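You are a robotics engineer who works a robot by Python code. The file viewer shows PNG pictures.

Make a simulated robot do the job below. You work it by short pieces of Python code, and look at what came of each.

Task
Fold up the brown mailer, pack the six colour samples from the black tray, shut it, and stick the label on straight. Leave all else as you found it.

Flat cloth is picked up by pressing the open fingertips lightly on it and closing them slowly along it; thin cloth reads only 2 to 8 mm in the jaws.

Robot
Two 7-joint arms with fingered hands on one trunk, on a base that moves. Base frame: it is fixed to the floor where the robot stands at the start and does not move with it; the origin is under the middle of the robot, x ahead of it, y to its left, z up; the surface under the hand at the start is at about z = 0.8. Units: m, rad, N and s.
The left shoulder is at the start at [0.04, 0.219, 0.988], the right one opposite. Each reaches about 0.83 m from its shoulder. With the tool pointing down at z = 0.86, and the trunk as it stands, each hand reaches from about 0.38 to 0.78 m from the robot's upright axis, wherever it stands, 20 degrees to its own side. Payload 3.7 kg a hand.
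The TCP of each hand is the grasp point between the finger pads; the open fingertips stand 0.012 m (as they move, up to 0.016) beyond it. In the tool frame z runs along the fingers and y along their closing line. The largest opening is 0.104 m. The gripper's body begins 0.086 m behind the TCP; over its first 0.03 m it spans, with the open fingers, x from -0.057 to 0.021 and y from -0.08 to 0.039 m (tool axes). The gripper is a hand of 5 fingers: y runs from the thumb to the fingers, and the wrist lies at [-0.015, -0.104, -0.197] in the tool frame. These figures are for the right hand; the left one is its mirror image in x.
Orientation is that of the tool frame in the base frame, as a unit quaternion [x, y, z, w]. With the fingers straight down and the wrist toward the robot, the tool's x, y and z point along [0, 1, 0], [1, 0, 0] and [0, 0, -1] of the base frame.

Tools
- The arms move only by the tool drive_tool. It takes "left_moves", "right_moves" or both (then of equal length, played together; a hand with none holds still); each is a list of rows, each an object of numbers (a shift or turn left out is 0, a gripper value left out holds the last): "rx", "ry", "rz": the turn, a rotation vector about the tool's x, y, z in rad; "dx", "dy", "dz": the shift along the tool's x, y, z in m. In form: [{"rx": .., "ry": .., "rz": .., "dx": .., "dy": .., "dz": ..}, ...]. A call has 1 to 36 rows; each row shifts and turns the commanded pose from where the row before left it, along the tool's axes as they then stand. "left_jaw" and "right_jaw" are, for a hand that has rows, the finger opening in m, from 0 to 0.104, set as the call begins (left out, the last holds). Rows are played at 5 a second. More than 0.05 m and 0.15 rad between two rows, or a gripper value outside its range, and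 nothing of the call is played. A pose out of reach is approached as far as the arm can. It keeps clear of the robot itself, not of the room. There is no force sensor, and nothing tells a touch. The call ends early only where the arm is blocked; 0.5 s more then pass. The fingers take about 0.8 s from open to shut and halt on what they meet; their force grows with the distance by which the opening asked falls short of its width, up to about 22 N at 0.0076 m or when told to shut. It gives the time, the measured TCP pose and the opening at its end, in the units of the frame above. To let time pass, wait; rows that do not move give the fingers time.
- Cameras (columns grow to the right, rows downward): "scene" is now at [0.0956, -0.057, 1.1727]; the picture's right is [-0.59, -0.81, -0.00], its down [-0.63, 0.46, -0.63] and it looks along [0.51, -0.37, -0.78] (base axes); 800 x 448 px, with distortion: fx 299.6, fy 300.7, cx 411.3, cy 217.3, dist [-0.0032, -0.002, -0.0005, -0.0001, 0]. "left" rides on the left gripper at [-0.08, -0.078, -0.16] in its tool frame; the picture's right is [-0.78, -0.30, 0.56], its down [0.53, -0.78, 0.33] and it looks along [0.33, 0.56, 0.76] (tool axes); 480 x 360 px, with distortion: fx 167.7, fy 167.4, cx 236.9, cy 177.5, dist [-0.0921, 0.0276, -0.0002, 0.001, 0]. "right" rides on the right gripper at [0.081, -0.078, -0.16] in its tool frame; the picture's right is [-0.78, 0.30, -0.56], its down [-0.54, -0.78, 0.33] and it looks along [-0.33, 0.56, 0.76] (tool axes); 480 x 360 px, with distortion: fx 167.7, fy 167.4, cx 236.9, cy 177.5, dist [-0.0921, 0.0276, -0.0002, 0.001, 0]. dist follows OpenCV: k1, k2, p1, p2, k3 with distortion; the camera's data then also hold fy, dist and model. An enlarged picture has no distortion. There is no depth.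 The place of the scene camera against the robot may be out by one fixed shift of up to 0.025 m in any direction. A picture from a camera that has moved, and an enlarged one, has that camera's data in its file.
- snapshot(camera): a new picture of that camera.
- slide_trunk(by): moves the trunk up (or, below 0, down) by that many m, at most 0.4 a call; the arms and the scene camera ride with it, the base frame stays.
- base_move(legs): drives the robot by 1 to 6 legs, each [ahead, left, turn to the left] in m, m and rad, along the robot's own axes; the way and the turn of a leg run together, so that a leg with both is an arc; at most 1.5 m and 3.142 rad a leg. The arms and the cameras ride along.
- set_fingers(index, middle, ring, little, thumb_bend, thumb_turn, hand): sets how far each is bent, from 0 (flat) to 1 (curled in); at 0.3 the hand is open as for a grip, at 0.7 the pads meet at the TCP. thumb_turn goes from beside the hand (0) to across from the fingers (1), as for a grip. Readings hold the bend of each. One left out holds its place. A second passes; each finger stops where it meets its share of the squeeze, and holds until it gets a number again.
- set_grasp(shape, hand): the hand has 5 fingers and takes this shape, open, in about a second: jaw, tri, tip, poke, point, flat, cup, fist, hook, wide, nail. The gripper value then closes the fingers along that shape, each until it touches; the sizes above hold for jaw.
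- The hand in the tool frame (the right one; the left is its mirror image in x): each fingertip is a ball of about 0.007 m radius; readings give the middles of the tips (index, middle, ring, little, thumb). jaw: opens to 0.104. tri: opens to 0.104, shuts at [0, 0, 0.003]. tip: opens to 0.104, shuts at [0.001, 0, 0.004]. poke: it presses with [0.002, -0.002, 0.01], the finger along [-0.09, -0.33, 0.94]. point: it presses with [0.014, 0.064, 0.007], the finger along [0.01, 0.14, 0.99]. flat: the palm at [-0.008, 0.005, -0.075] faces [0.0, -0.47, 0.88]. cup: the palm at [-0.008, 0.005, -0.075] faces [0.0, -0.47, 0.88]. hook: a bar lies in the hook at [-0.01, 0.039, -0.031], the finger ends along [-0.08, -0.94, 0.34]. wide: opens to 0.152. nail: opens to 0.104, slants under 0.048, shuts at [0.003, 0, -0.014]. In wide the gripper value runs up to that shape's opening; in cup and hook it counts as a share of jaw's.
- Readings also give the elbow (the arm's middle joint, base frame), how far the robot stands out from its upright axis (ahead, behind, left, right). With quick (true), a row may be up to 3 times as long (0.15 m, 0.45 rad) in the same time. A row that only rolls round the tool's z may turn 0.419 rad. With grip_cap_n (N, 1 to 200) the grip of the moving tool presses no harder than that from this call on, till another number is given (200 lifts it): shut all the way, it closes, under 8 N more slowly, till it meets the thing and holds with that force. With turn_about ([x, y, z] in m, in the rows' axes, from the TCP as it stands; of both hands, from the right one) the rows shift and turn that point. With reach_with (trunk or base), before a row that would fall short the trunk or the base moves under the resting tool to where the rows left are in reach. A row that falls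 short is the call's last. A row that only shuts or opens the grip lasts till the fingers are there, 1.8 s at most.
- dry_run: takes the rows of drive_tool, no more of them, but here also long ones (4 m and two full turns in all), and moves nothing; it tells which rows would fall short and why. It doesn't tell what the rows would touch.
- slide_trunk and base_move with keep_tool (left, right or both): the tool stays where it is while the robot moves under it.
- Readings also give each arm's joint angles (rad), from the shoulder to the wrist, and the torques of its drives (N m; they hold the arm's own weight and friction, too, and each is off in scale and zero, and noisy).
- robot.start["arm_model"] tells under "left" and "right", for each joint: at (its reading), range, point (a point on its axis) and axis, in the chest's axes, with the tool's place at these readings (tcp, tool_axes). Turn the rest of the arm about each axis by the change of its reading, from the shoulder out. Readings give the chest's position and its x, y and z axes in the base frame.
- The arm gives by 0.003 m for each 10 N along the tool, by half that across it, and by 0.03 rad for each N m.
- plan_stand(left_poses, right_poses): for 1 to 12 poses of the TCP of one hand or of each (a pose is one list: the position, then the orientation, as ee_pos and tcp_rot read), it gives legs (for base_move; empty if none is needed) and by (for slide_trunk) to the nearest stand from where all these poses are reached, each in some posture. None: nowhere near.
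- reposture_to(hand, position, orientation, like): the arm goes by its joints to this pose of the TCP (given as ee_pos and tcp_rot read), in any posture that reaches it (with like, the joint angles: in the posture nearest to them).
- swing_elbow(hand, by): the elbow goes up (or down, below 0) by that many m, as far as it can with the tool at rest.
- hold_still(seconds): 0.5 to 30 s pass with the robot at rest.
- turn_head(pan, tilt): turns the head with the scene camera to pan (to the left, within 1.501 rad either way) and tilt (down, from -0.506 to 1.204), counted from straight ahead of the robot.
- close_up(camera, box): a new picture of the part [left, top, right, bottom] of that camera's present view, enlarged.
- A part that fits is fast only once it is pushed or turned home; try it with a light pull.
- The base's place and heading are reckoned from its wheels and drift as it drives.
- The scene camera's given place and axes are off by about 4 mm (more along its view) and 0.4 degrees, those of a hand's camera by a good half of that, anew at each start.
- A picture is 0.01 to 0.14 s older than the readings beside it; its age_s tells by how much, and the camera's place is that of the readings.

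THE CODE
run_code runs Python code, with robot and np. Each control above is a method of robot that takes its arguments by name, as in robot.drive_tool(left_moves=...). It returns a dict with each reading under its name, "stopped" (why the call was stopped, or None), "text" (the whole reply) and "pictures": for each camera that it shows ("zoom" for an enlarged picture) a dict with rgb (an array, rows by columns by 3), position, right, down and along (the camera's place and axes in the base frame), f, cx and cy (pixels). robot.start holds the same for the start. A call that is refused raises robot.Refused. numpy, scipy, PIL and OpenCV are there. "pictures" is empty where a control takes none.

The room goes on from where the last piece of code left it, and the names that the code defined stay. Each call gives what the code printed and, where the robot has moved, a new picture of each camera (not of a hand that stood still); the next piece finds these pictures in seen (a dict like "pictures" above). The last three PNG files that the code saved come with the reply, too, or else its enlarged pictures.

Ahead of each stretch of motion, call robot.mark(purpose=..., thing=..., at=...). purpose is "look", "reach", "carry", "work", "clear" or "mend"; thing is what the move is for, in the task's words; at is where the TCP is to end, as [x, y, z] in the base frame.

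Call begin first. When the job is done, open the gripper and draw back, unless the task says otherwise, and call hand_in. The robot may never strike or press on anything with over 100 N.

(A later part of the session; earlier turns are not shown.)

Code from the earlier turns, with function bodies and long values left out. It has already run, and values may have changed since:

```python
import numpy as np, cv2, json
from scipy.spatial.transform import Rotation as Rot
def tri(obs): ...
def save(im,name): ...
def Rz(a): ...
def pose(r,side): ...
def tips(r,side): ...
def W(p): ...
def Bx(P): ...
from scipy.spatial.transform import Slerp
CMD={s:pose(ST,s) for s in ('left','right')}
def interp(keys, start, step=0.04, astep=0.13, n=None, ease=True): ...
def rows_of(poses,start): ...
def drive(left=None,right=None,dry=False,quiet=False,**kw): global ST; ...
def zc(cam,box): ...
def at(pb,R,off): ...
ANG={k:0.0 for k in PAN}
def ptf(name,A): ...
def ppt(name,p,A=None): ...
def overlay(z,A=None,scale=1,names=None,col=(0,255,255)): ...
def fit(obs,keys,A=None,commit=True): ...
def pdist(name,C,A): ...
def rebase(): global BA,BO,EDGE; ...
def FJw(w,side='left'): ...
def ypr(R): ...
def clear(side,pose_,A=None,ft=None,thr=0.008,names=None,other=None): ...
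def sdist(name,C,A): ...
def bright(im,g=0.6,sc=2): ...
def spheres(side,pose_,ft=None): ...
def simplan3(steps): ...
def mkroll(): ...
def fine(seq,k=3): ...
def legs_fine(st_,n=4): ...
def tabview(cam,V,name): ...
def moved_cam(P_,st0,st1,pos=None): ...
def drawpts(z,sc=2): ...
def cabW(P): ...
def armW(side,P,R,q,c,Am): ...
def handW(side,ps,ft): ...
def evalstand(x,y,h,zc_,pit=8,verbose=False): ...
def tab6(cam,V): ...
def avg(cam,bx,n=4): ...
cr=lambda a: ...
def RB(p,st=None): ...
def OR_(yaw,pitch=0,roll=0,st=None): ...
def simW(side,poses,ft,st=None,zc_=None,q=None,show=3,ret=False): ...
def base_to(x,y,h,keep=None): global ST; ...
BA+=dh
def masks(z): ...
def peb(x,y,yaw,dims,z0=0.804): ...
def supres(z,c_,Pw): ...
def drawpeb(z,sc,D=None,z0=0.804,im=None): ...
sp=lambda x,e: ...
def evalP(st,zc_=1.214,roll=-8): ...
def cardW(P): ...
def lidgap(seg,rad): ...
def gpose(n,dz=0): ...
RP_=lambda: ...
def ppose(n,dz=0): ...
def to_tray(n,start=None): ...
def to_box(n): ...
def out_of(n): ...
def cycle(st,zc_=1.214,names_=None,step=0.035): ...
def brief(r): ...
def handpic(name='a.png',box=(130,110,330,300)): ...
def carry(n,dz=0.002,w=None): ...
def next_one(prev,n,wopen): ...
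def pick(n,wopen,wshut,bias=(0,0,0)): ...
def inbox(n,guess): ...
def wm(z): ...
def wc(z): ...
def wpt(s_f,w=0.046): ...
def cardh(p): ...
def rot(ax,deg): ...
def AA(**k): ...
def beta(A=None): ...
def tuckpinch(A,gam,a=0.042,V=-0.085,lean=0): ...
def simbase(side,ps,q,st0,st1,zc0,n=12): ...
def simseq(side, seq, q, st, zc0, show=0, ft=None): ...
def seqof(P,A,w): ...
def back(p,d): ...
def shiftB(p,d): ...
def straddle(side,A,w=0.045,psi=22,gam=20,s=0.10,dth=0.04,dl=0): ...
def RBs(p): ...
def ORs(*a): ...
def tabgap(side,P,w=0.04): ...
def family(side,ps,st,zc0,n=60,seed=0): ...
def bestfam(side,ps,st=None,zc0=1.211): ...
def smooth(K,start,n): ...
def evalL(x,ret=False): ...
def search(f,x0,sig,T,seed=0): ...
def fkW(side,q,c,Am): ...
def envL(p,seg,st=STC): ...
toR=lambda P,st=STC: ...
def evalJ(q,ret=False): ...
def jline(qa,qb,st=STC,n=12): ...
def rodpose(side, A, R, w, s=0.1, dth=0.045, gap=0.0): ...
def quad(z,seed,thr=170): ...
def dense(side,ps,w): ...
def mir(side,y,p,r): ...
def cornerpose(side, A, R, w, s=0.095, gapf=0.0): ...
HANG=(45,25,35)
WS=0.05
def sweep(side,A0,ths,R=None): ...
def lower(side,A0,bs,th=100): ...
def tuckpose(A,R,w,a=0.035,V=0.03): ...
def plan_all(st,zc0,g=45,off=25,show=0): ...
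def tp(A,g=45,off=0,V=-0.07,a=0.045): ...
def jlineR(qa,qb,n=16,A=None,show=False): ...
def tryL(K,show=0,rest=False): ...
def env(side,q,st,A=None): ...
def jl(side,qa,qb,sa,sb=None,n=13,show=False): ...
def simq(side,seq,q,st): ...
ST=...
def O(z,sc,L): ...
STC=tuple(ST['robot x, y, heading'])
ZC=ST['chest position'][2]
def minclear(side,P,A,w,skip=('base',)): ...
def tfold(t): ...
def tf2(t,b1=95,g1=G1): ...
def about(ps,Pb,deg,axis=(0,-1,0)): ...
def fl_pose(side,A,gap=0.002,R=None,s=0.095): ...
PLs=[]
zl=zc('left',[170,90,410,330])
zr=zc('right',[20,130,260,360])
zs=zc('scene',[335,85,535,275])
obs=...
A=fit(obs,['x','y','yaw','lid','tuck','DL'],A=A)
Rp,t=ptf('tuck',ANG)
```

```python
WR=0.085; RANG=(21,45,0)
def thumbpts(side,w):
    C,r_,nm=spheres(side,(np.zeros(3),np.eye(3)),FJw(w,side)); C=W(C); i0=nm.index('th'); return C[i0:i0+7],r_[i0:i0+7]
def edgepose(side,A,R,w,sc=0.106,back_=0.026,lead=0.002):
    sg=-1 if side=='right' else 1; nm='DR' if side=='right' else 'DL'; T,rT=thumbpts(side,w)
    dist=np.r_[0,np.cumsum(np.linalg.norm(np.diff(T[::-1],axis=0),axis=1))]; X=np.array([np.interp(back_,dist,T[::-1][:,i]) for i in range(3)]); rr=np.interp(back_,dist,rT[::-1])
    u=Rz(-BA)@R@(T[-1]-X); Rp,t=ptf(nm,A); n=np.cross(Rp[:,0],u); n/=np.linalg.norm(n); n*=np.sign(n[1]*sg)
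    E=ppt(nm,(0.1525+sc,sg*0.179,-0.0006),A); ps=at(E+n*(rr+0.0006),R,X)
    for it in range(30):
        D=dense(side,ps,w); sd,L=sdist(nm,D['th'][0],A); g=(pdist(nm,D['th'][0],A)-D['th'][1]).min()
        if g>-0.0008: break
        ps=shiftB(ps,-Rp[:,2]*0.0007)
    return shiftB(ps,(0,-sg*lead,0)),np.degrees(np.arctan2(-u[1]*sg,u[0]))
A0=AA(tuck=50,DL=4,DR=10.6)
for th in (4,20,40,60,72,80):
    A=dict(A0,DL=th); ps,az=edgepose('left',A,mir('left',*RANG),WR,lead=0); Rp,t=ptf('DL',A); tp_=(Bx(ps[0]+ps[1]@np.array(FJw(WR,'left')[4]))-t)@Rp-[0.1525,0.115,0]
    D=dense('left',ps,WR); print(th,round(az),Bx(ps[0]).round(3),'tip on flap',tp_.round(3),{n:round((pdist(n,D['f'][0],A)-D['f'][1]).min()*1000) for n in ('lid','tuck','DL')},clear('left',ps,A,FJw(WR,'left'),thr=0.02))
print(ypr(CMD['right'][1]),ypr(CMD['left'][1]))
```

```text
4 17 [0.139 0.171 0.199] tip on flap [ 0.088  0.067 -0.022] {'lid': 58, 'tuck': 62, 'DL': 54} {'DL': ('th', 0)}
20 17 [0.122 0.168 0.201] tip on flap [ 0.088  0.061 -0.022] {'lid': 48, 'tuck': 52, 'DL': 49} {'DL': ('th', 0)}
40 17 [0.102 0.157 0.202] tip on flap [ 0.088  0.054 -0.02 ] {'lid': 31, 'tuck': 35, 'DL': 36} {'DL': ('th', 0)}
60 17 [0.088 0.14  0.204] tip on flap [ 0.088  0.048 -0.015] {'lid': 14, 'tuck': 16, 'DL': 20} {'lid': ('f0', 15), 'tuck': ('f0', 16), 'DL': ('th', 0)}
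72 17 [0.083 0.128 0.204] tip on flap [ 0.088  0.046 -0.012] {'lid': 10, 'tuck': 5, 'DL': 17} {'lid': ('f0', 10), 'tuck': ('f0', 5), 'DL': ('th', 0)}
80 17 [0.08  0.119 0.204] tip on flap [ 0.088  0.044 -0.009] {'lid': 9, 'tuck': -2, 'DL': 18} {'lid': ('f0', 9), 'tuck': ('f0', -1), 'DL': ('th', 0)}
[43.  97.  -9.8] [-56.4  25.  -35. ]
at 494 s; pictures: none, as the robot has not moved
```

```python
RL,RR=mir('left',*RANG),mir('right',*RANG)
A0=AA(tuck=55,DL=4,DR=10.6,beta=95)
eL=shiftB(edgepose('left',A0,RL,WR,lead=0)[0],(0.002,0.006,0)); eR=shiftB(edgepose('right',A0,RR,WR,lead=0)[0],(0.002,-0.006,0))
cl,cr=CMD['left'],CMD['right']; sl=lambda a,b,f:Slerp([0,1],Rot.from_matrix([a,b]))(f).as_matrix()
thL=np.array(FJw(WR,'left')[4]); thR=np.array(FJw(WR,'right')[4])
print('thumb now (opened) L',Bx(cl[0]+cl[1]@thL).round(3),'R',Bx(cr[0]+cr[1]@thR).round(3),'targets',Bx(eL[0]+eL[1]@thL).round(3),Bx(eR[0]+eR[1]@thR).round(3))
KL=[at((0.104,0.150,0.168),sl(cl[1],RL,0.15),thL),at((0.116,0.178,0.165),sl(cl[1],RL,0.5),thL),eL]
KR=[back(cr,0.012),shiftB(back((cr[0],sl(cr[1],RR,0.12)),0.05),(-0.005,-0.012,0.004)),at((0.03,-0.185,0.175),sl(cr[1],RR,0.6),thR),at((0.072,-0.197,0.168),sl(cr[1],RR,0.9),thR),eR]
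PLs=smooth(KL,cl,11); PRs=[cr]+smooth(KR,cr,13)
for i,p in enumerate(PRs): print(i,Bx(p[0]).round(3),clear('right',p,A0,FJw(WR,'right'),thr=0.012))
for i,p in enumerate(PLs): print(i,Bx(p[0]).round(3),clear('left',p,A0,FJw(WR,'left'),thr=0.012))
sw=lambda side,R:[(edgepose(side,dict(A0,DL=t,DR=t),R,WR)[0],dict(A0,DL=t,DR=t),WR) for t in (15,25,35,45,55,63,70)]
print(simseq('left',seqof(PLs,A0,WR)+sw('left',RL),np.array(ST['left_joint angles']),STC,ZC,show=6)[1]); print(simseq('right',seqof(PRs,A0,WR)+sw('right',RR),np.array(ST['right_joint angles']),STC,ZC,show=4)[1])
```

```text
thumb now (opened) L [0.087 0.143 0.167] R [ 0.073 -0.085  0.17 ] targets [0.109 0.19  0.162] [ 0.101 -0.189  0.162]
0 [ 0.061 -0.085  0.219] {'F': ('cam', 1), 'lid': ('tip4', 8), 'tuck': ('tip0', -7), 'FR': ('cam', 2), 'OR': ('cam', 2), 'TR': ('cam', 4), 'IR': ('cam', 8)}
1 [ 0.05  -0.096  0.217] {'tuck': ('tip1', -7)}
2 [ 0.027 -0.119  0.219] {}
3 [ 0.012 -0.139  0.224] {}
4 [ 0.007 -0.152  0.226] {}
5 [ 0.011 -0.161  0.227] {}
6 [ 0.02  -0.166  0.226] {}
7 [ 0.033 -0.17   0.224] {}
8 [ 0.046 -0.175  0.222] {}
9 [ 0.058 -0.18   0.219] {}
10 [ 0.072 -0.185  0.216] {}
11 [ 0.091 -0.186  0.211] {}
12 [ 0.118 -0.181  0.204] {'DR': ('th', 8)}
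13 [ 0.133 -0.176  0.2  ] {'DR': ('th', 6)}
0 [0.13  0.116 0.187] {'DL': ('tip4', -4)}
1 [0.141 0.123 0.19 ] {'DL': ('th', 6)}
2 [0.148 0.132 0.191] {'DL': ('th', 12)}
3 [0.152 0.143 0.192] {}
4 [0.153 0.153 0.193] {}
5 [0.153 0.162 0.193] {}
6 [0.151 0.168 0.194] {}
7 [0.148 0.172 0.196] {}
8 [0.146 0.175 0.197] {'DL': ('th', 10)}
9 [0.142 0.177 0.198] {'DL': ('th', 7)}
10 [0.14  0.177 0.199] {'DL': ('th', 6)}
0 e0.000 m0.69 card0.062 cab0.478 lid0.115 tab0.117 sw0.48 dq0.05 el [0.23 0.08 0.98] [ 0.6   0.29 -0.16  1.48  1.23 -1.21 -0.2 ]
6 e0.000 m0.63 card0.093 cab0.478 lid0.132 tab0.078 sw0.39 dq0.13 el [0.16 0.08 0.94] [ 0.35  0.29 -0.13  1.88  0.63 -0.92 -0.01]
12 e0.000 m0.41 card0.179 cab0.478 lid0.131 tab0.045 sw0.34 dq0.03 el [0.09 0.01 0.91] [ 0.13  0.05 -0.15  2.1   0.03 -0.79  0.04]
17 e0.000 m0.33 card0.225 cab0.470 lid0.132 tab0.043 sw0.32 dq0.03 el [ 0.07 -0.03  0.9 ] [ 0.06 -0.07 -0.24  2.17 -0.12 -0.81  0.04]
err 0.0002 marg 0.33 card 0.062 cab 0.470 lid 0.115 table 0.042 sw 0.32 dq 0.16
0 e0.000 m0.73 card0.522 cab0.172 lid0.099 tab0.051 sw0.54 dq0.02 el [ 0.15 -0.6   1.01] [ 0.64  0.58 -0.98  1.09  0.38  1.28  0.48]
4 e0.000 m0.99 card0.585 cab0.172 lid0.203 tab0.101 sw0.47 dq0.11 el [ 0.07 -0.69  1.05] [ 0.46  0.97 -0.9   1.53  0.52  0.98  0.45]
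8 e0.000 m0.85 card0.603 cab0.172 lid0.206 tab0.162 sw0.44 dq0.12 el [ 0.07 -0.71  1.08] [ 0.55  1.07 -0.9   1.66  0.59  0.52  0.5 ]
12 e0.000 m0.91 card0.601 cab0.172 lid0.149 tab0.215 sw0.45 dq0.13 el [ 0.13 -0.7   1.11] [ 0.91  0.98 -1.15  1.6   0.54  0.05  0.67]
16 e0.000 m0.81 card0.576 cab0.172 lid0.132 tab0.222 sw0.43 dq0.06 el [ 0.12 -0.69  1.09] [ 0.81  0.96 -1.03  1.71  0.49 -0.11  0.67]
20 e0.000 m0.66 card0.552 cab0.172 lid0.132 tab0.207 sw0.40 dq0.03 el [ 0.11 -0.69  1.07] [ 0.66  0.93 -0.87  1.85  0.4  -0.23  0.68]
err 0.0001 marg 0.66 card 0.522 cab 0.172 lid 0.099 table 0.049 sw 0.40 dq 0.16
at 494 s; pictures: none, as the robot has not moved
```

```python
def phase2(side,A0,th0=70,w=0.055,HA=(40,25,28),b0=None):
    out=[]; b0=b0 or beta(A0); R0=mir(side,*RANG); R1=mir(side,*HA)
    for th,b_,f in ((78,b0,0.25),(86,b0-1,0.5),(94,b0-3,0.75),(99,b0-7,1),(100,80,1),(100,72,1),(100,64,1),(100,56,1),(100,48,1),(100,41,1)):
        A=dict(A0,DL=th,DR=th); A['lid']=180-A['B']-b_; ps,d=cornerpose(side,A,sl(R0,R1,f),w,s=0.095); out.append((ps,A,w))
    return out
qs={}
for side,Pp,R in (('left',PLs,RL),('right',PRs,RR)):
    q,_=simseq(side,seqof(Pp,A0,WR)+sw(side,R),np.array(ST[side+'_joint angles']),STC,ZC); print(simseq(side,phase2(side,A0),q,STC,ZC,show=3)[1])
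th5=np.array(FJw(0.05,'left')[4])
hold=shiftB((eL[0],sl(cl[1],RL,0.8)),(0.012,-0.004,0.0))
PLs=smooth([shiftB((cl[0],sl(cl[1],RL,0.2)),(0.016,0.015,0.003)),hold],cl,10)
print(minclear('left',PLs[1:],A0,0.05),minclear('left',[hold],A0,WR)); drive(left=PLs,right=PRs,dry=True)
```

```text
0 e0.000 m0.39 card0.197 cab0.478 lid0.128 tab0.047 sw0.33 dq0.23 el [ 0.1  -0.    0.91] [ 0.15  0.   -0.2   2.13  0.11 -0.94  0.06]
3 e0.000 m0.52 card0.138 cab0.478 lid0.136 tab0.063 sw0.37 dq0.18 el [0.15 0.03 0.92] [ 0.31  0.12 -0.1   1.98  0.72 -1.24  0.1 ]
6 e0.000 m0.43 card0.156 cab0.478 lid0.127 tab0.048 sw0.34 dq0.05 el [0.1  0.03 0.91] [ 0.14  0.11 -0.12  2.08  0.69 -1.18  0.07]
9 e0.000 m0.46 card0.158 cab0.478 lid0.128 tab0.043 sw0.35 dq0.03 el [0.07 0.04 0.9 ] [ 0.04  0.11 -0.13  2.06  0.7  -1.07 -0.  ]
err 0.0001 marg 0.39 card 0.138 cab 0.478 lid 0.126 table 0.043 sw 0.33 dq 0.23
0 e0.000 m0.77 card0.558 cab0.172 lid0.128 tab0.236 sw0.42 dq0.50 el [ 0.14 -0.7   1.13] [ 1.08  1.   -1.37  1.74  0.77 -0.09  0.63]
3 e0.000 m0.00 card0.535 cab0.172 lid0.136 tab0.251 sw0.49 dq0.30 el [ 0.23 -0.64  1.28] [ 1.88  0.67 -2.57  1.42  0.7   0.65  1.49]
6 e0.000 m0.03 card0.535 cab0.172 lid0.127 tab0.219 sw0.46 dq0.04 el [ 0.21 -0.66  1.26] [ 1.83  0.78 -2.54  1.56  0.71  0.57  1.34]
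9 e0.000 m0.07 card0.533 cab0.172 lid0.128 tab0.183 sw0.46 dq0.04 el [ 0.2  -0.67  1.24] [ 1.72  0.8  -2.5   1.55  0.73  0.57  1.24]
err 0.0002 marg 0.00 card 0.533 cab 0.172 lid 0.126 table 0.183 sw 0.42 dq 0.79
{'DL': ('th', 5)} {'DL': ('th', 13)}
every row is in reach
left fingertips at the last pose, as now bent (base frame): [[0.588, -0.117, 1.017], [0.594, -0.102, 1.015], [0.599, -0.085, 1.017], [0.599, -0.068, 1.026], [0.541, -0.097, 0.976]]
right fingertips at the last pose, as now bent (base frame): [[0.596, -0.444, 1.009], [0.603, -0.461, 1.005], [0.607, -0.475, 1.006], [0.608, -0.493, 1.017], [0.588, -0.456, 1.0]]
at 494 s; pictures: scene
```

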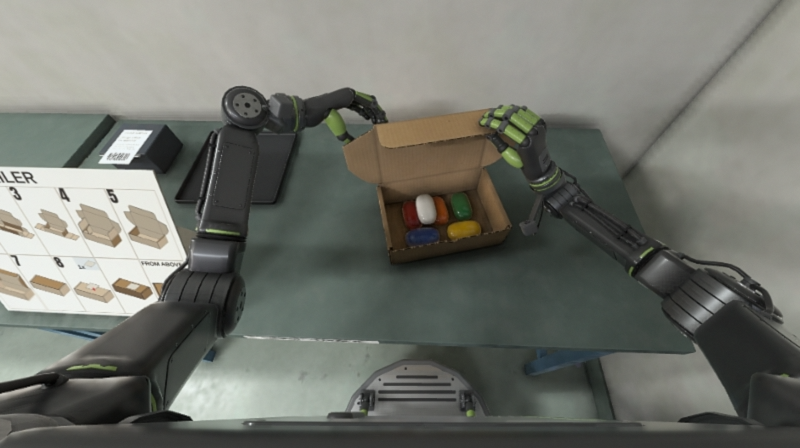

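```python
robot.mark(purpose='reach',thing='dust flaps of the brown mailer',at=eR[0].tolist())
r=drive(left=PLs,right=PRs,right_jaw=WR,grip_cap_n=200)
zs=zc('scene',[325,75,545,275]); zl=zc('left',[200,60,460,320]); zr=zc('right',[20,60,280,320])
save(overlay(dict(zs,rgb=bright(zs['rgb'],0.8,1)),A0,scale=2),'a.png'); save(overlay(dict(zl,rgb=bright(zl['rgb'],0.8,1)),A0,scale=2.5),'b.png'); save(overlay(dict(zr,rgb=bright(zr['rgb'],0.7,1)),A0,scale=2.5),'c.png')
```

```text
t 497.2
left tcp [0.1515 0.1753 0.1997] meas-cmd mm [-0.9  1.9  0.8] rot [-0.006  0.004 -0.001] w 0.0503 elbow [-0.245  0.395  0.126] q [ 0.29  0.22 -0.1   1.96  0.44 -0.88  0.  ]
   tips [[0.1731, 0.1581, 0.2174], [0.1822, 0.1726, 0.2164], [0.1876, 0.1894, 0.2184], [0.1904, 0.2063, 0.226], [0.1297, 0.1841, 0.1766]]
right tcp [ 0.1309 -0.1761  0.1999] meas-cmd mm [-2.3  0.4  0.3] rot [-0.003 -0.004 -0.   ] w 0.0848 elbow [-0.342 -0.356  0.31 ] q [ 0.96  0.94 -1.18  1.58  0.54 -0.02  0.69]
   tips [[0.1642, -0.1567, 0.2328], [0.1707, -0.1729, 0.2326], [0.1738, -0.1886, 0.2357], [0.1675, -0.2071, 0.2436], [0.099, -0.1889, 0.1616]]
at 497 s; pictures: scene, right, left, a.png, b.png, c.png
```

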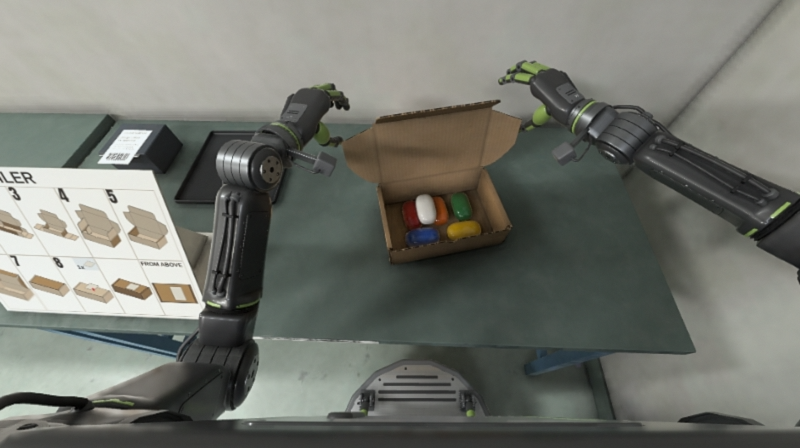

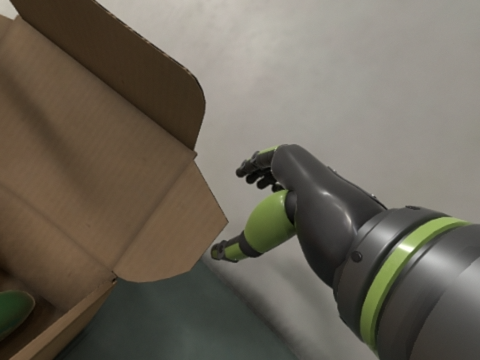

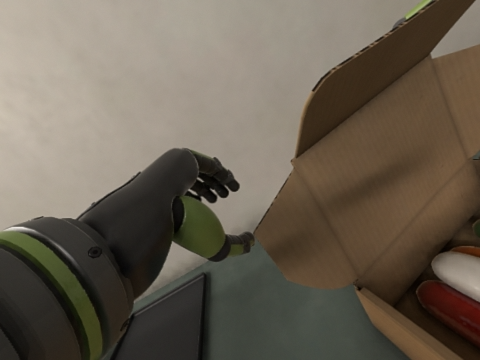

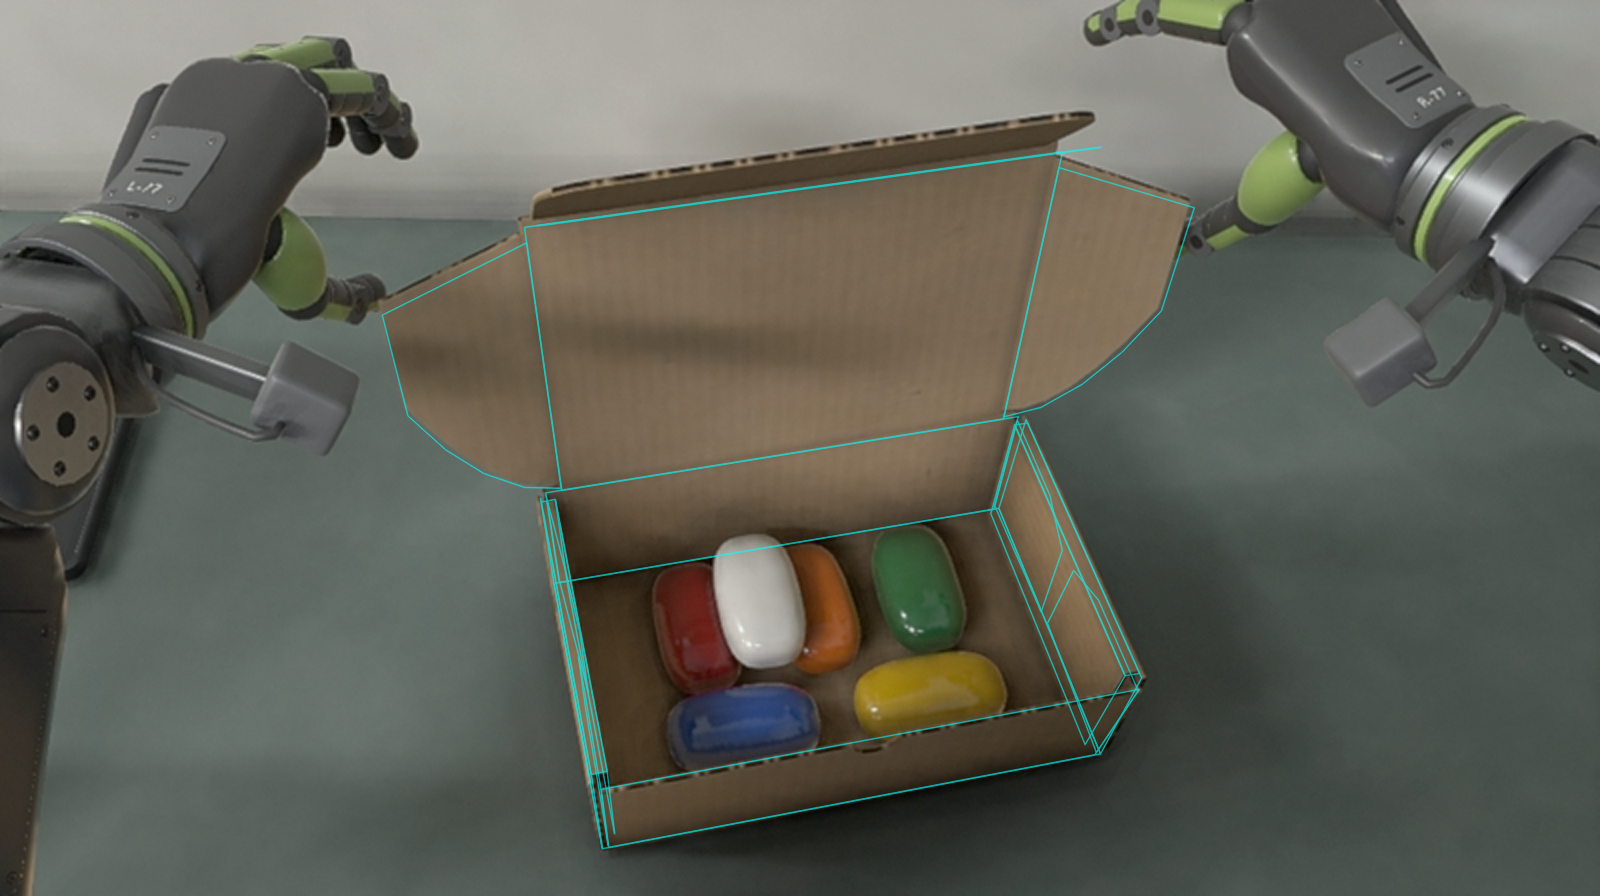

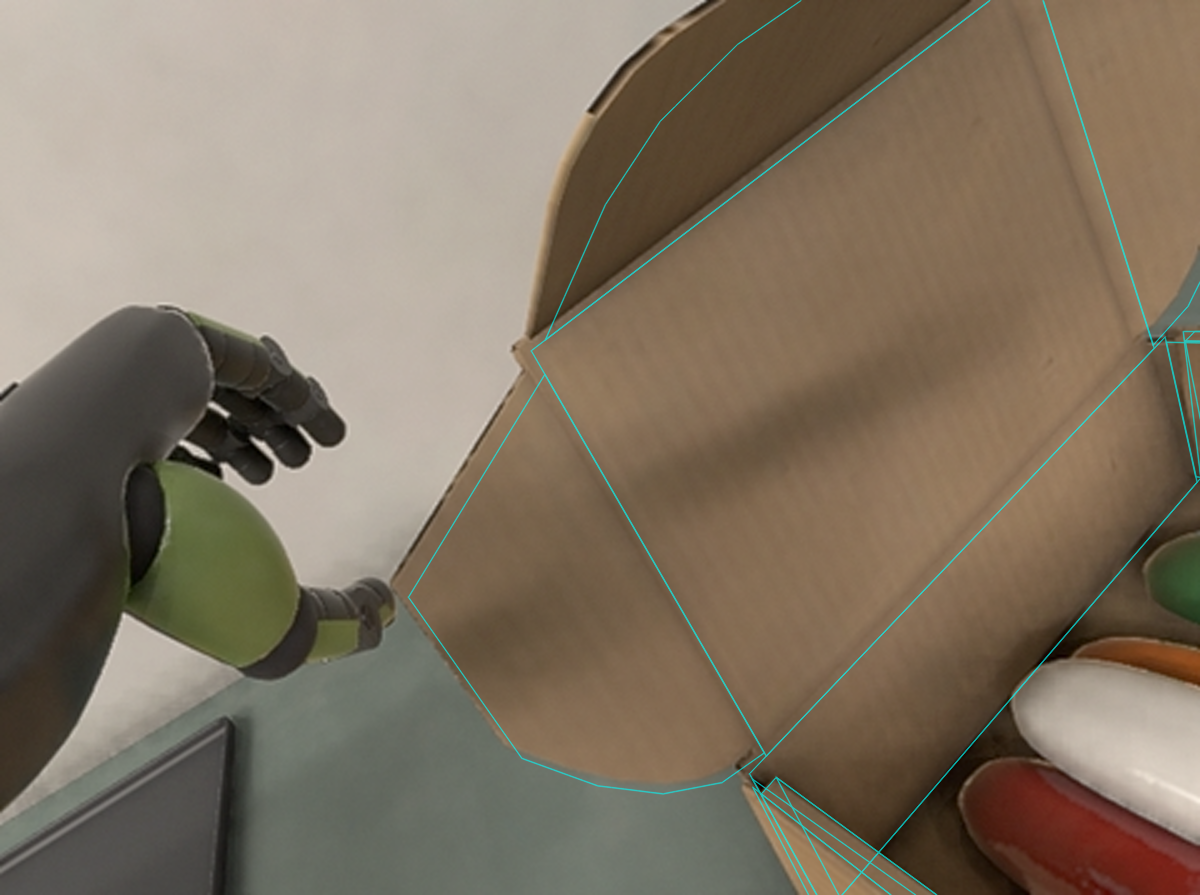

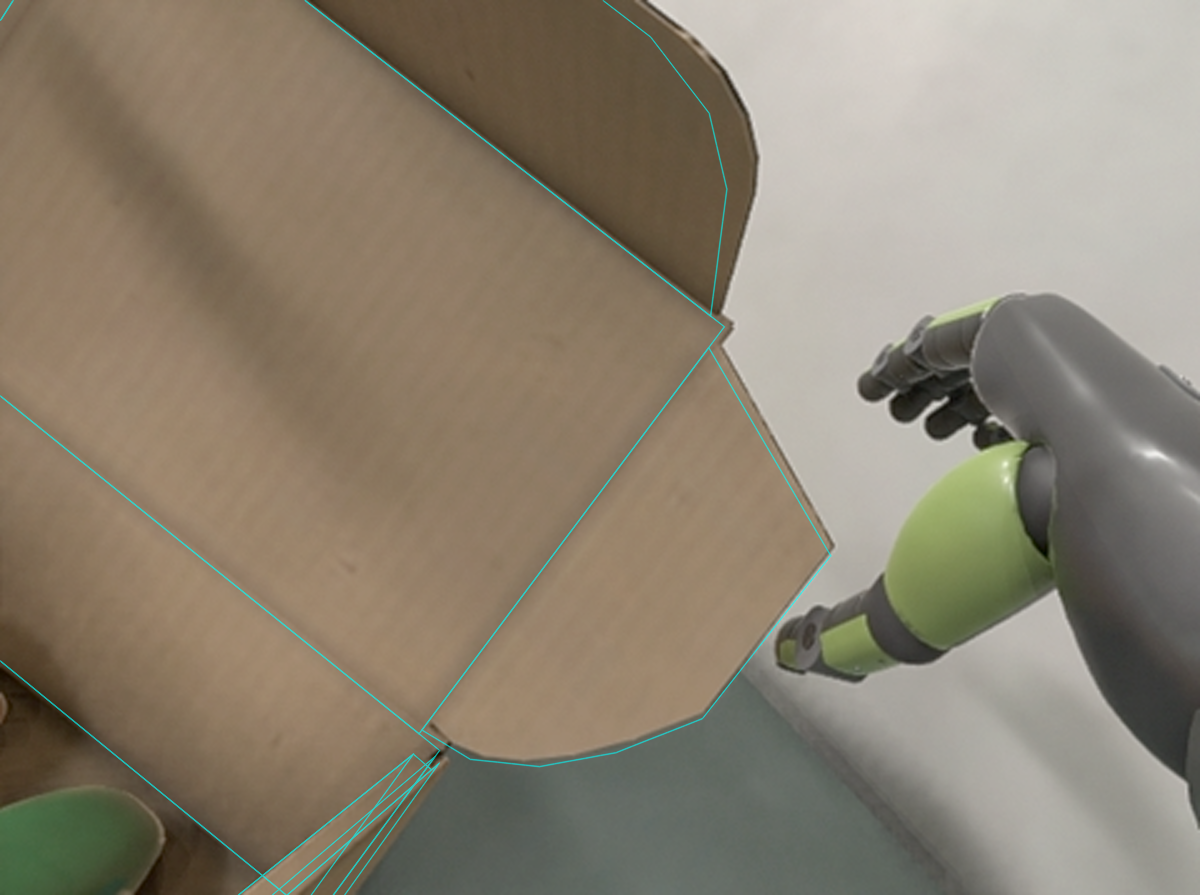

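```python
obs=O(zs,2,[(520,219,'lid',(0.3065,0.115)),(378,303,'DL',(0.277,0.179)),(1191,203,'DR',(0.277,-0.179)),(1160,309,'DR',(0.22,-0.179)),(603,849,'base',(-0.079,0.128)),(1103,756,'base',(-0.079,-0.128)),(820,152,'tuck',(0.374,0.0))])
obs+=O(zl,2.5,[(513,347,'lid',(0.3065,0.115)),(392,579,'DL',(0.277,0.179)),(508,745,'DL',(0.22,0.179)),(592,112,'tuck',(0.368,0.104)),(1145,340,'lid',(0.154,-0.114))])
obs+=O(zr,2.5,[(732,324,'lid',(0.3065,-0.115)),(834,546,'DR',(0.277,-0.179)),(703,713,'DR',(0.22,-0.179)),(431,724,'lid',(0.154,-0.114))])
A=fit(obs,['x','y','yaw','z','lid','tuck','DL','DR'],A=dict(A0,tuck=42),commit=False); print(beta(A))
for nm,o in {'DLtip':[(zs,378/2,303/2),(zl,392/2.5,579/2.5)],'DRtip':[(zs,1191/2,203/2),(zr,834/2.5,546/2.5)],'lidTL':[(zs,520/2,219/2),(zl,513/2.5,347/2.5)]}.items(): X,res=tri(o); print(nm,Bx(X).round(4),np.round(res,4))
print(ppt('DL',(0.277,0.179),A).round(4),ppt('DR',(0.277,-0.179),A).round(4),ppt('lid',(0.3065,0.115),A).round(4))
```

```text
{'x': -0.0003, 'y': 0.0, 'yaw': 0.3, 'z': 0.0013, 'lid': -5.1, 'tuck': 51.0, 'DL': 1.4, 'DR': 14.8} res mm [1.2 0.6 0.5 0.1 2.1 2.7 4.8 0.7 1.1 0.2 0.6 1.9 0.3 0.9 0.6 2.6]
97.60526251738972
DLtip [0.0898 0.1792 0.2052] [0.0002 0.0002]
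DRtip [ 0.0827 -0.1772  0.2021] [0.0005 0.0005]
lidTL [0.0996 0.1162 0.2301] [0.0006 0.0006]
[0.096  0.1795 0.2003] [ 0.083  -0.1765  0.2023] [0.1018 0.1155 0.2294]
at 497 s; pictures: none, as the robot has not moved
```

```python
ANG.update(A); ANG['tuck']=48; rebase(); RL,RR=mir('left',*RANG),mir('right',*RANG)
PLs=[];PRs=[]
e0=edgepose('left',ANG,RL,WR,lead=-0.003)[0]; PLs=interp([e0],CMD['left'],n=2,ease=False); PRs=[CMD['right'],edgepose('right',ANG,RR,WR,lead=-0.002)[0]]
for tl,tr,b_,ld in ((4,19,97,0.0005),(10,26,96,0.0012),(19,33,95.3,0.002),(29,40,94.6,0.002),(39,47,94,0.002),(49,54,93.5,0.002),(59,62,93,0.002),(68,69,92.5,0.002)):
    A=AA(DL=tl,DR=tr,beta=b_); PLs.append(edgepose('left',A,RL,WR,lead=ld)[0]); PRs.append(edgepose('right',A,RR,WR,lead=ld)[0])
print([Bx(p[0]).round(3).tolist() for p in PLs]); print([Bx(p[0]).round(3).tolist() for p in PRs]); print(clear('left',PLs[-1],A,FJw(WR,'left'),thr=0.015),clear('right',PRs[-1],A,FJw(WR,'right'),thr=0.015))
t=robot.dry_run(left_moves=rows_of(PLs,CMD['left']),right_moves=rows_of(PRs,CMD['right']))['text'].split('\n')[0]; print(t); assert 'every row' in t
robot.mark(purpose='work',thing='dust flaps of the brown mailer',at=PRs[-1][0].tolist())
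r=drive(left=PLs,right=PRs,left_jaw=WR)
def look3(A,bs=(325,75,545,275),bl=(180,60,460,340),br=(20,60,300,340)):
    global zs,zl,zr
    zs=zc('scene',list(bs)); zl=zc('left',list(bl)); zr=zc('right',list(br))
    save(overlay(dict(zs,rgb=bright(zs['rgb'],0.8,1)),A,scale=2),'a.png'); save(overlay(dict(zl,rgb=bright(zl['rgb'],0.75,1)),A,scale=2.5),'b.png'); save(overlay(dict(zr,rgb=bright(zr['rgb'],0.7,1)),A,scale=2.5),'c.png')
look3(A)
```

```text
frame [ 0.4353 -0.2962  0.8   ] 7.367655627621113 edge -0.12805964111688362
[[0.15, 0.174, 0.199], [0.146, 0.175, 0.199], [0.142, 0.171, 0.2], [0.134, 0.169, 0.201], [0.123, 0.166, 0.202], [0.111, 0.162, 0.202], [0.101, 0.156, 0.203], [0.092, 0.148, 0.203], [0.084, 0.139, 0.203], [0.079, 0.13, 0.203]]
[[0.133, -0.177, 0.2], [0.131, -0.172, 0.201], [0.126, -0.168, 0.202], [0.117, -0.164, 0.203], [0.109, -0.159, 0.203], [0.101, -0.155, 0.203], [0.094, -0.15, 0.203], [0.088, -0.144, 0.203], [0.083, -0.136, 0.203], [0.078, -0.129, 0.203]]
{'lid': ('f0', 10), 'tuck': ('f0', 7), 'DL': ('th', -2)} {'lid': ('f0', 9), 'tuck': ('f0', 6), 'DR': ('th', -2)}
every row is in reach
t 499.6
left tcp [0.0781 0.1332 0.2033] meas-cmd mm [-0.7  3.2  0.4] rot [ 0.    -0.001  0.   ] w 0.084 elbow [-0.296  0.398  0.114] q [ 0.13  0.21 -0.41  2.2  -0.26 -0.87  0.44]
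   tips [[0.1116, 0.1138, 0.2354], [0.117, 0.1302, 0.2353], [0.1213, 0.1467, 0.2385], [0.1158, 0.164, 0.2497], [0.0456, 0.1423, 0.165]]
right tcp [ 0.0767 -0.1294  0.2031] meas-cmd mm [-1.7 -0.5  0.2] rot [-0.002 -0.002  0.002] w 0.0859 elbow [-0.384 -0.35   0.269] q [ 0.65  0.95 -0.87  1.87  0.39 -0.23  0.7 ]
   tips [[0.1096, -0.1104, 0.2355], [0.1156, -0.1255, 0.2347], [0.1171, -0.1422, 0.2364], [0.1134, -0.1604, 0.2466], [0.0458, -0.1414, 0.1642]]
at 500 s; pictures: scene, right, left, a.png, b.png, c.png
```

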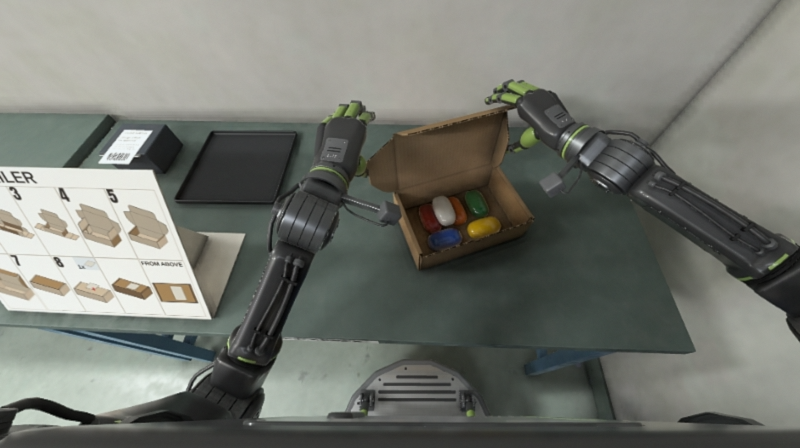

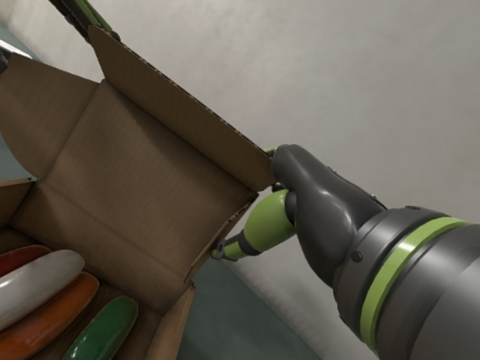

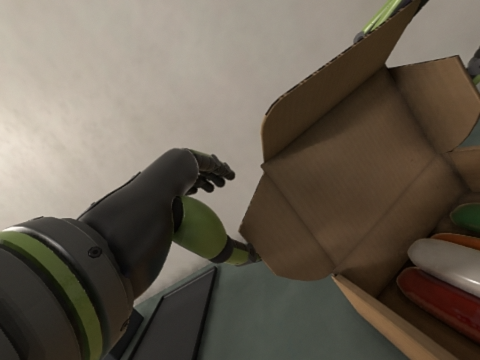

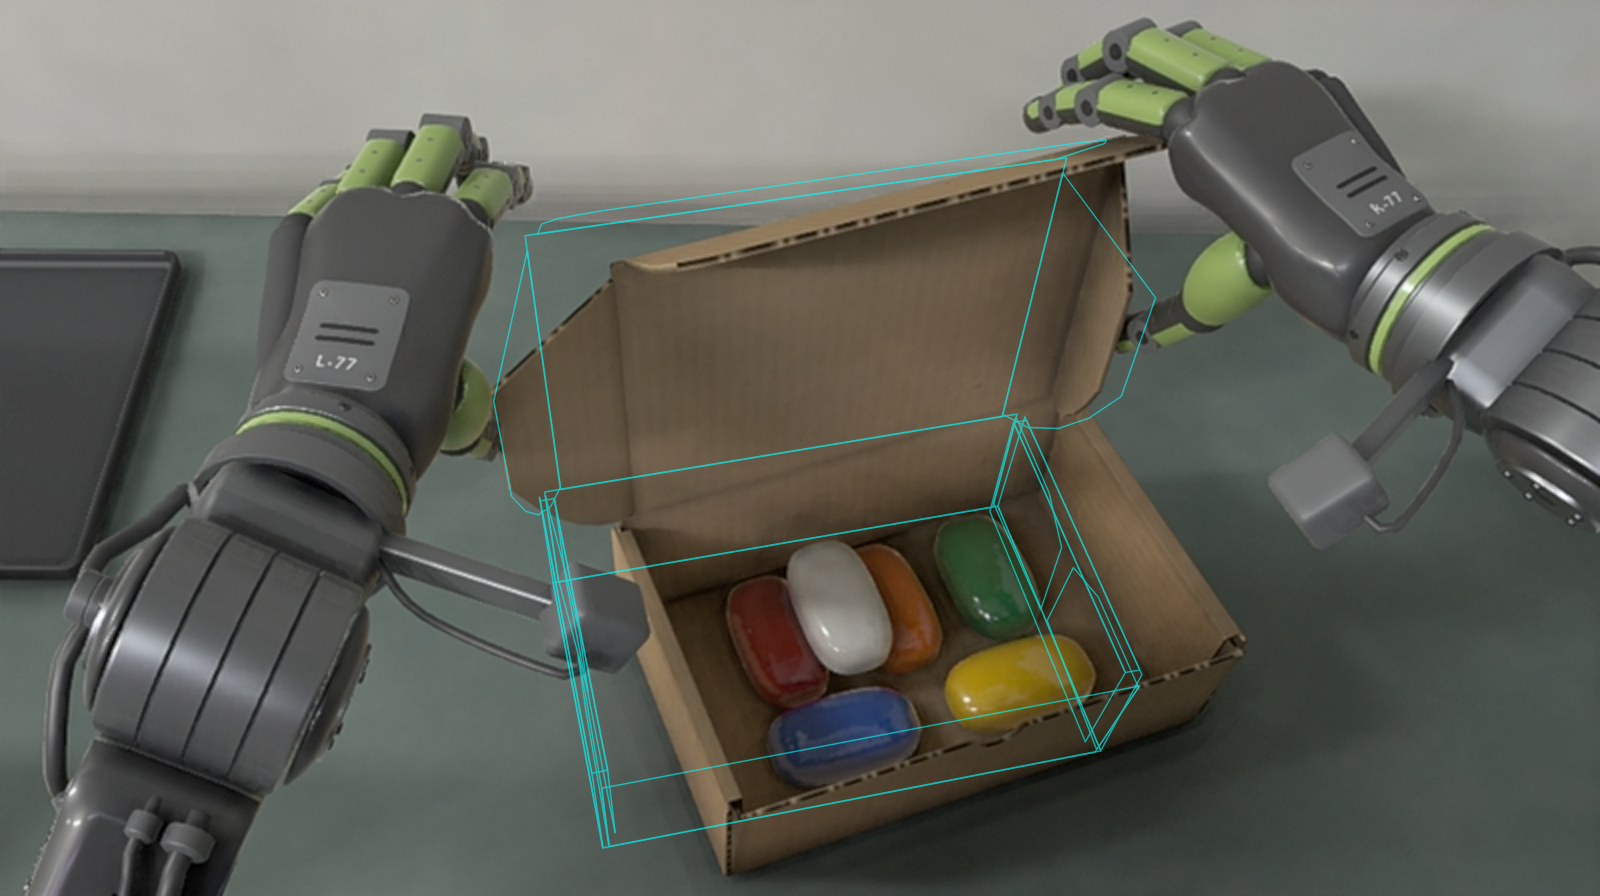

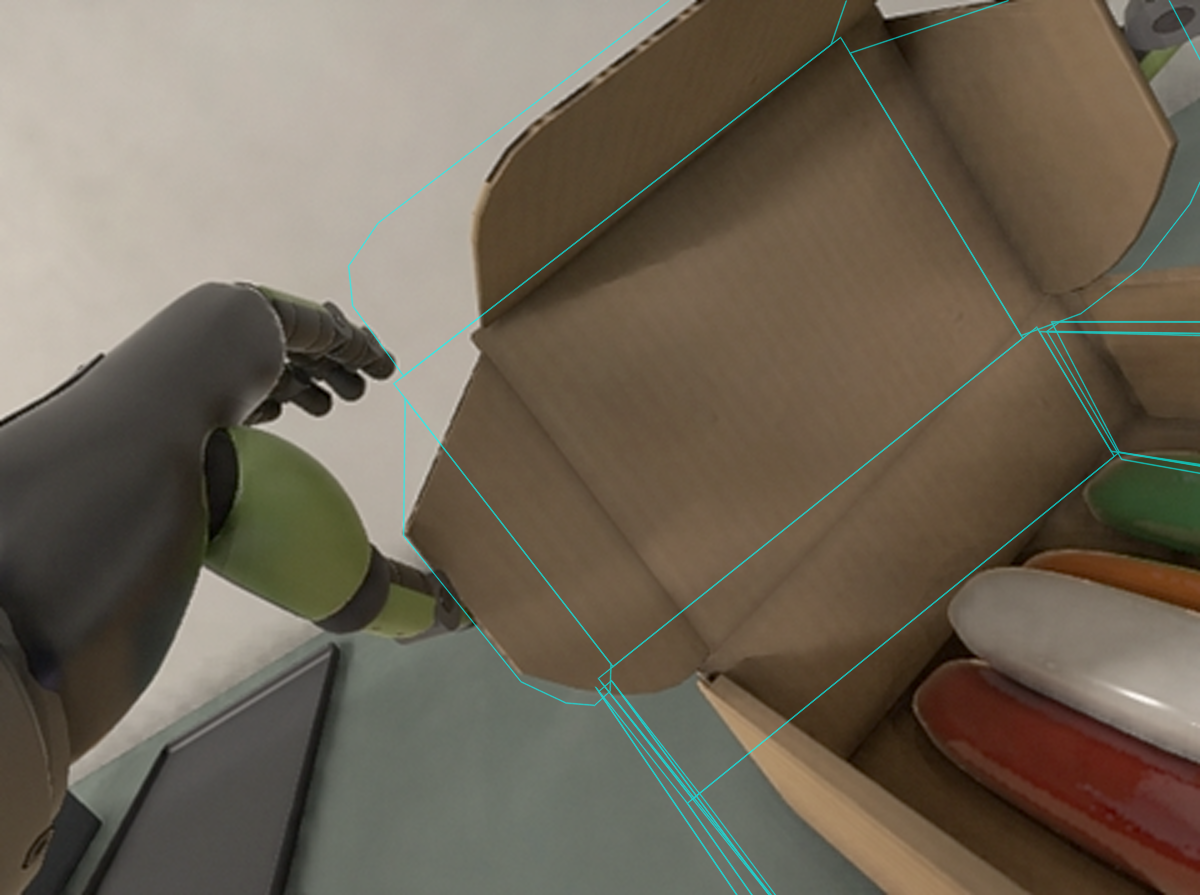

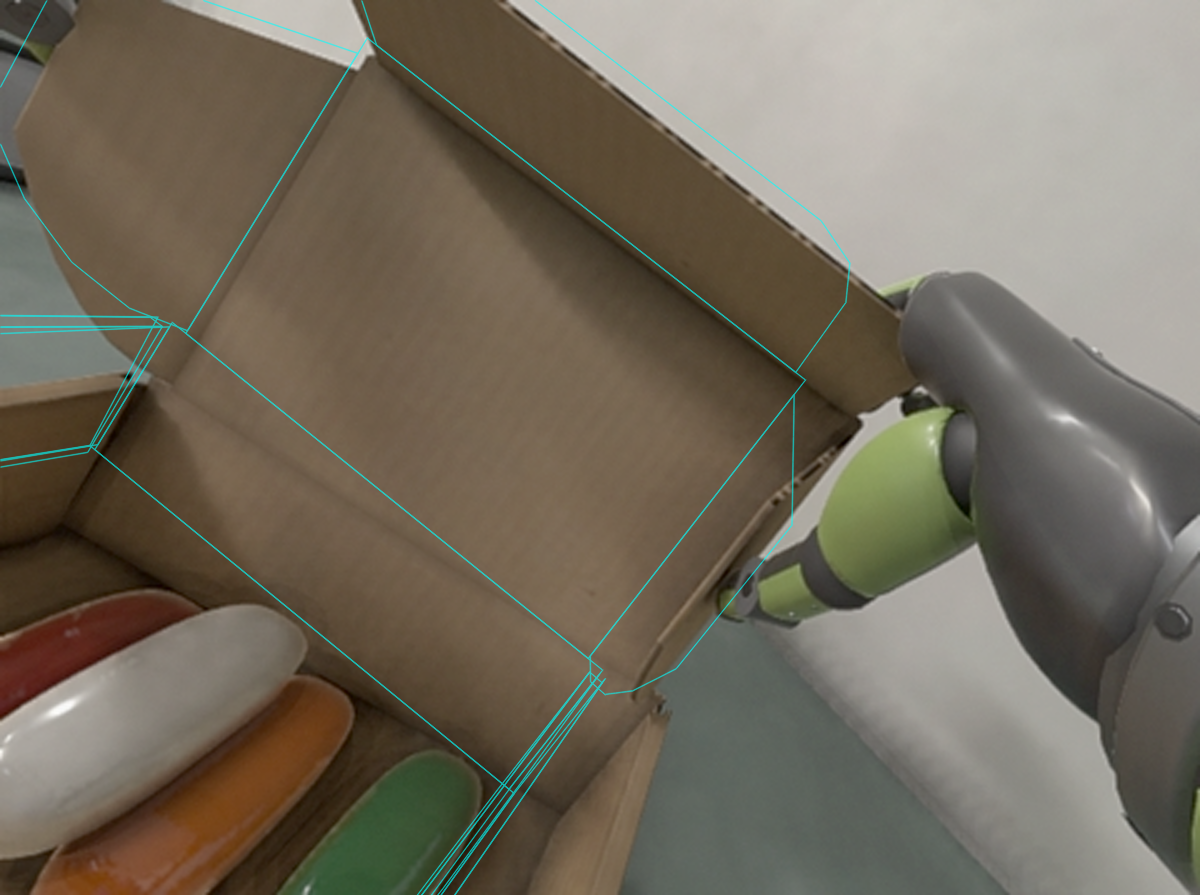

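```python
obs=O(zs,2,[(612,265,'lid',(0.3065,0.115)),(493,390,'DL',(0.277,0.179)),(729,874,'base',(-0.079,0.128)),(1203,717,'base',(-0.079,-0.128)),(996,735,'F',(-0.1525,0.0)),(1243,651,'F',(-0.1525,-0.123)),(1128,305,'DR',(0.277,-0.179)),(1101,393,'DR',(0.22,-0.179))])
obs+=O(zl,2.5,[(472,336,'lid',(0.3065,0.115)),(405,531,'DL',(0.277,0.179)),(488,182,'tuck',(0.368,0.104)),(1174,145,'DR',(0.22,-0.179)),(1052,293,'lid',(0.154,-0.114)),(707,662,'lid',(0.154,0.114))])
obs+=O(zr,2.5,[(861,423,'lid',(0.3065,-0.115)),(656,646,'DR',(0.22,-0.179)),(783,497,'DR',(0.277,-0.179)),(15,135,'DL',(0.22,0.179)),(366,57,'lid',(0.3065,0.115))])
A=fit(obs,['x','y','yaw','lid','tuck','DL','DR'],A=AA(DL=28,DR=105,yaw=7,y=-0.04)); rebase(); print(beta())
for side in ('left','right'):
    nm='DL' if side=='left' else 'DR'; Rp,t=ptf(nm,ANG); print(side,ypr(CMD[side][1]),'thumb on flap',((Bx(tips(ST,side)[4])-t)@Rp-[0.1525,0.115*(1 if side=='left' else -1),0]).round(4),clear(side,pose(ST,side),thr=0.02))
save(overlay(dict(zs,rgb=bright(zs['rgb'],0.8,1)),scale=2),'a.png'); save(overlay(dict(zl,rgb=bright(zl['rgb'],0.75,1)),scale=2),'b.png'); save(overlay(dict(zr,rgb=bright(zr['rgb'],0.7,1)),scale=2),'c.png')
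```

```text
{'x': -0.0094, 'y': -0.0432, 'yaw': 7.7, 'lid': -0.3, 'tuck': 56.3, 'DL': 19.3, 'DR': 112.6} res mm [0.9 1.8 3.2 3.2 3.  0.4 4.6 0.4 0.3 0.9 1.  3.  1.4 4.9 1.1 1.2 4.1 3.7 2.1]
frame [ 0.4314 -0.3402  0.8   ] 15.096632783178348 edge -0.1186162477328903
92.8065968938568
left [-28.7  45.    0. ] thumb on flap [ 0.0881  0.0603 -0.0137] {'DL': ('th', -2)}
right [13.3 45.   0. ] thumb on flap [ 0.0854 -0.0453 -0.0078] {'lid': ('f0', 7), 'tuck': ('f0', -4), 'DR': ('tip4', -1)}
at 500 s; pictures: a.png, b.png, c.png
```

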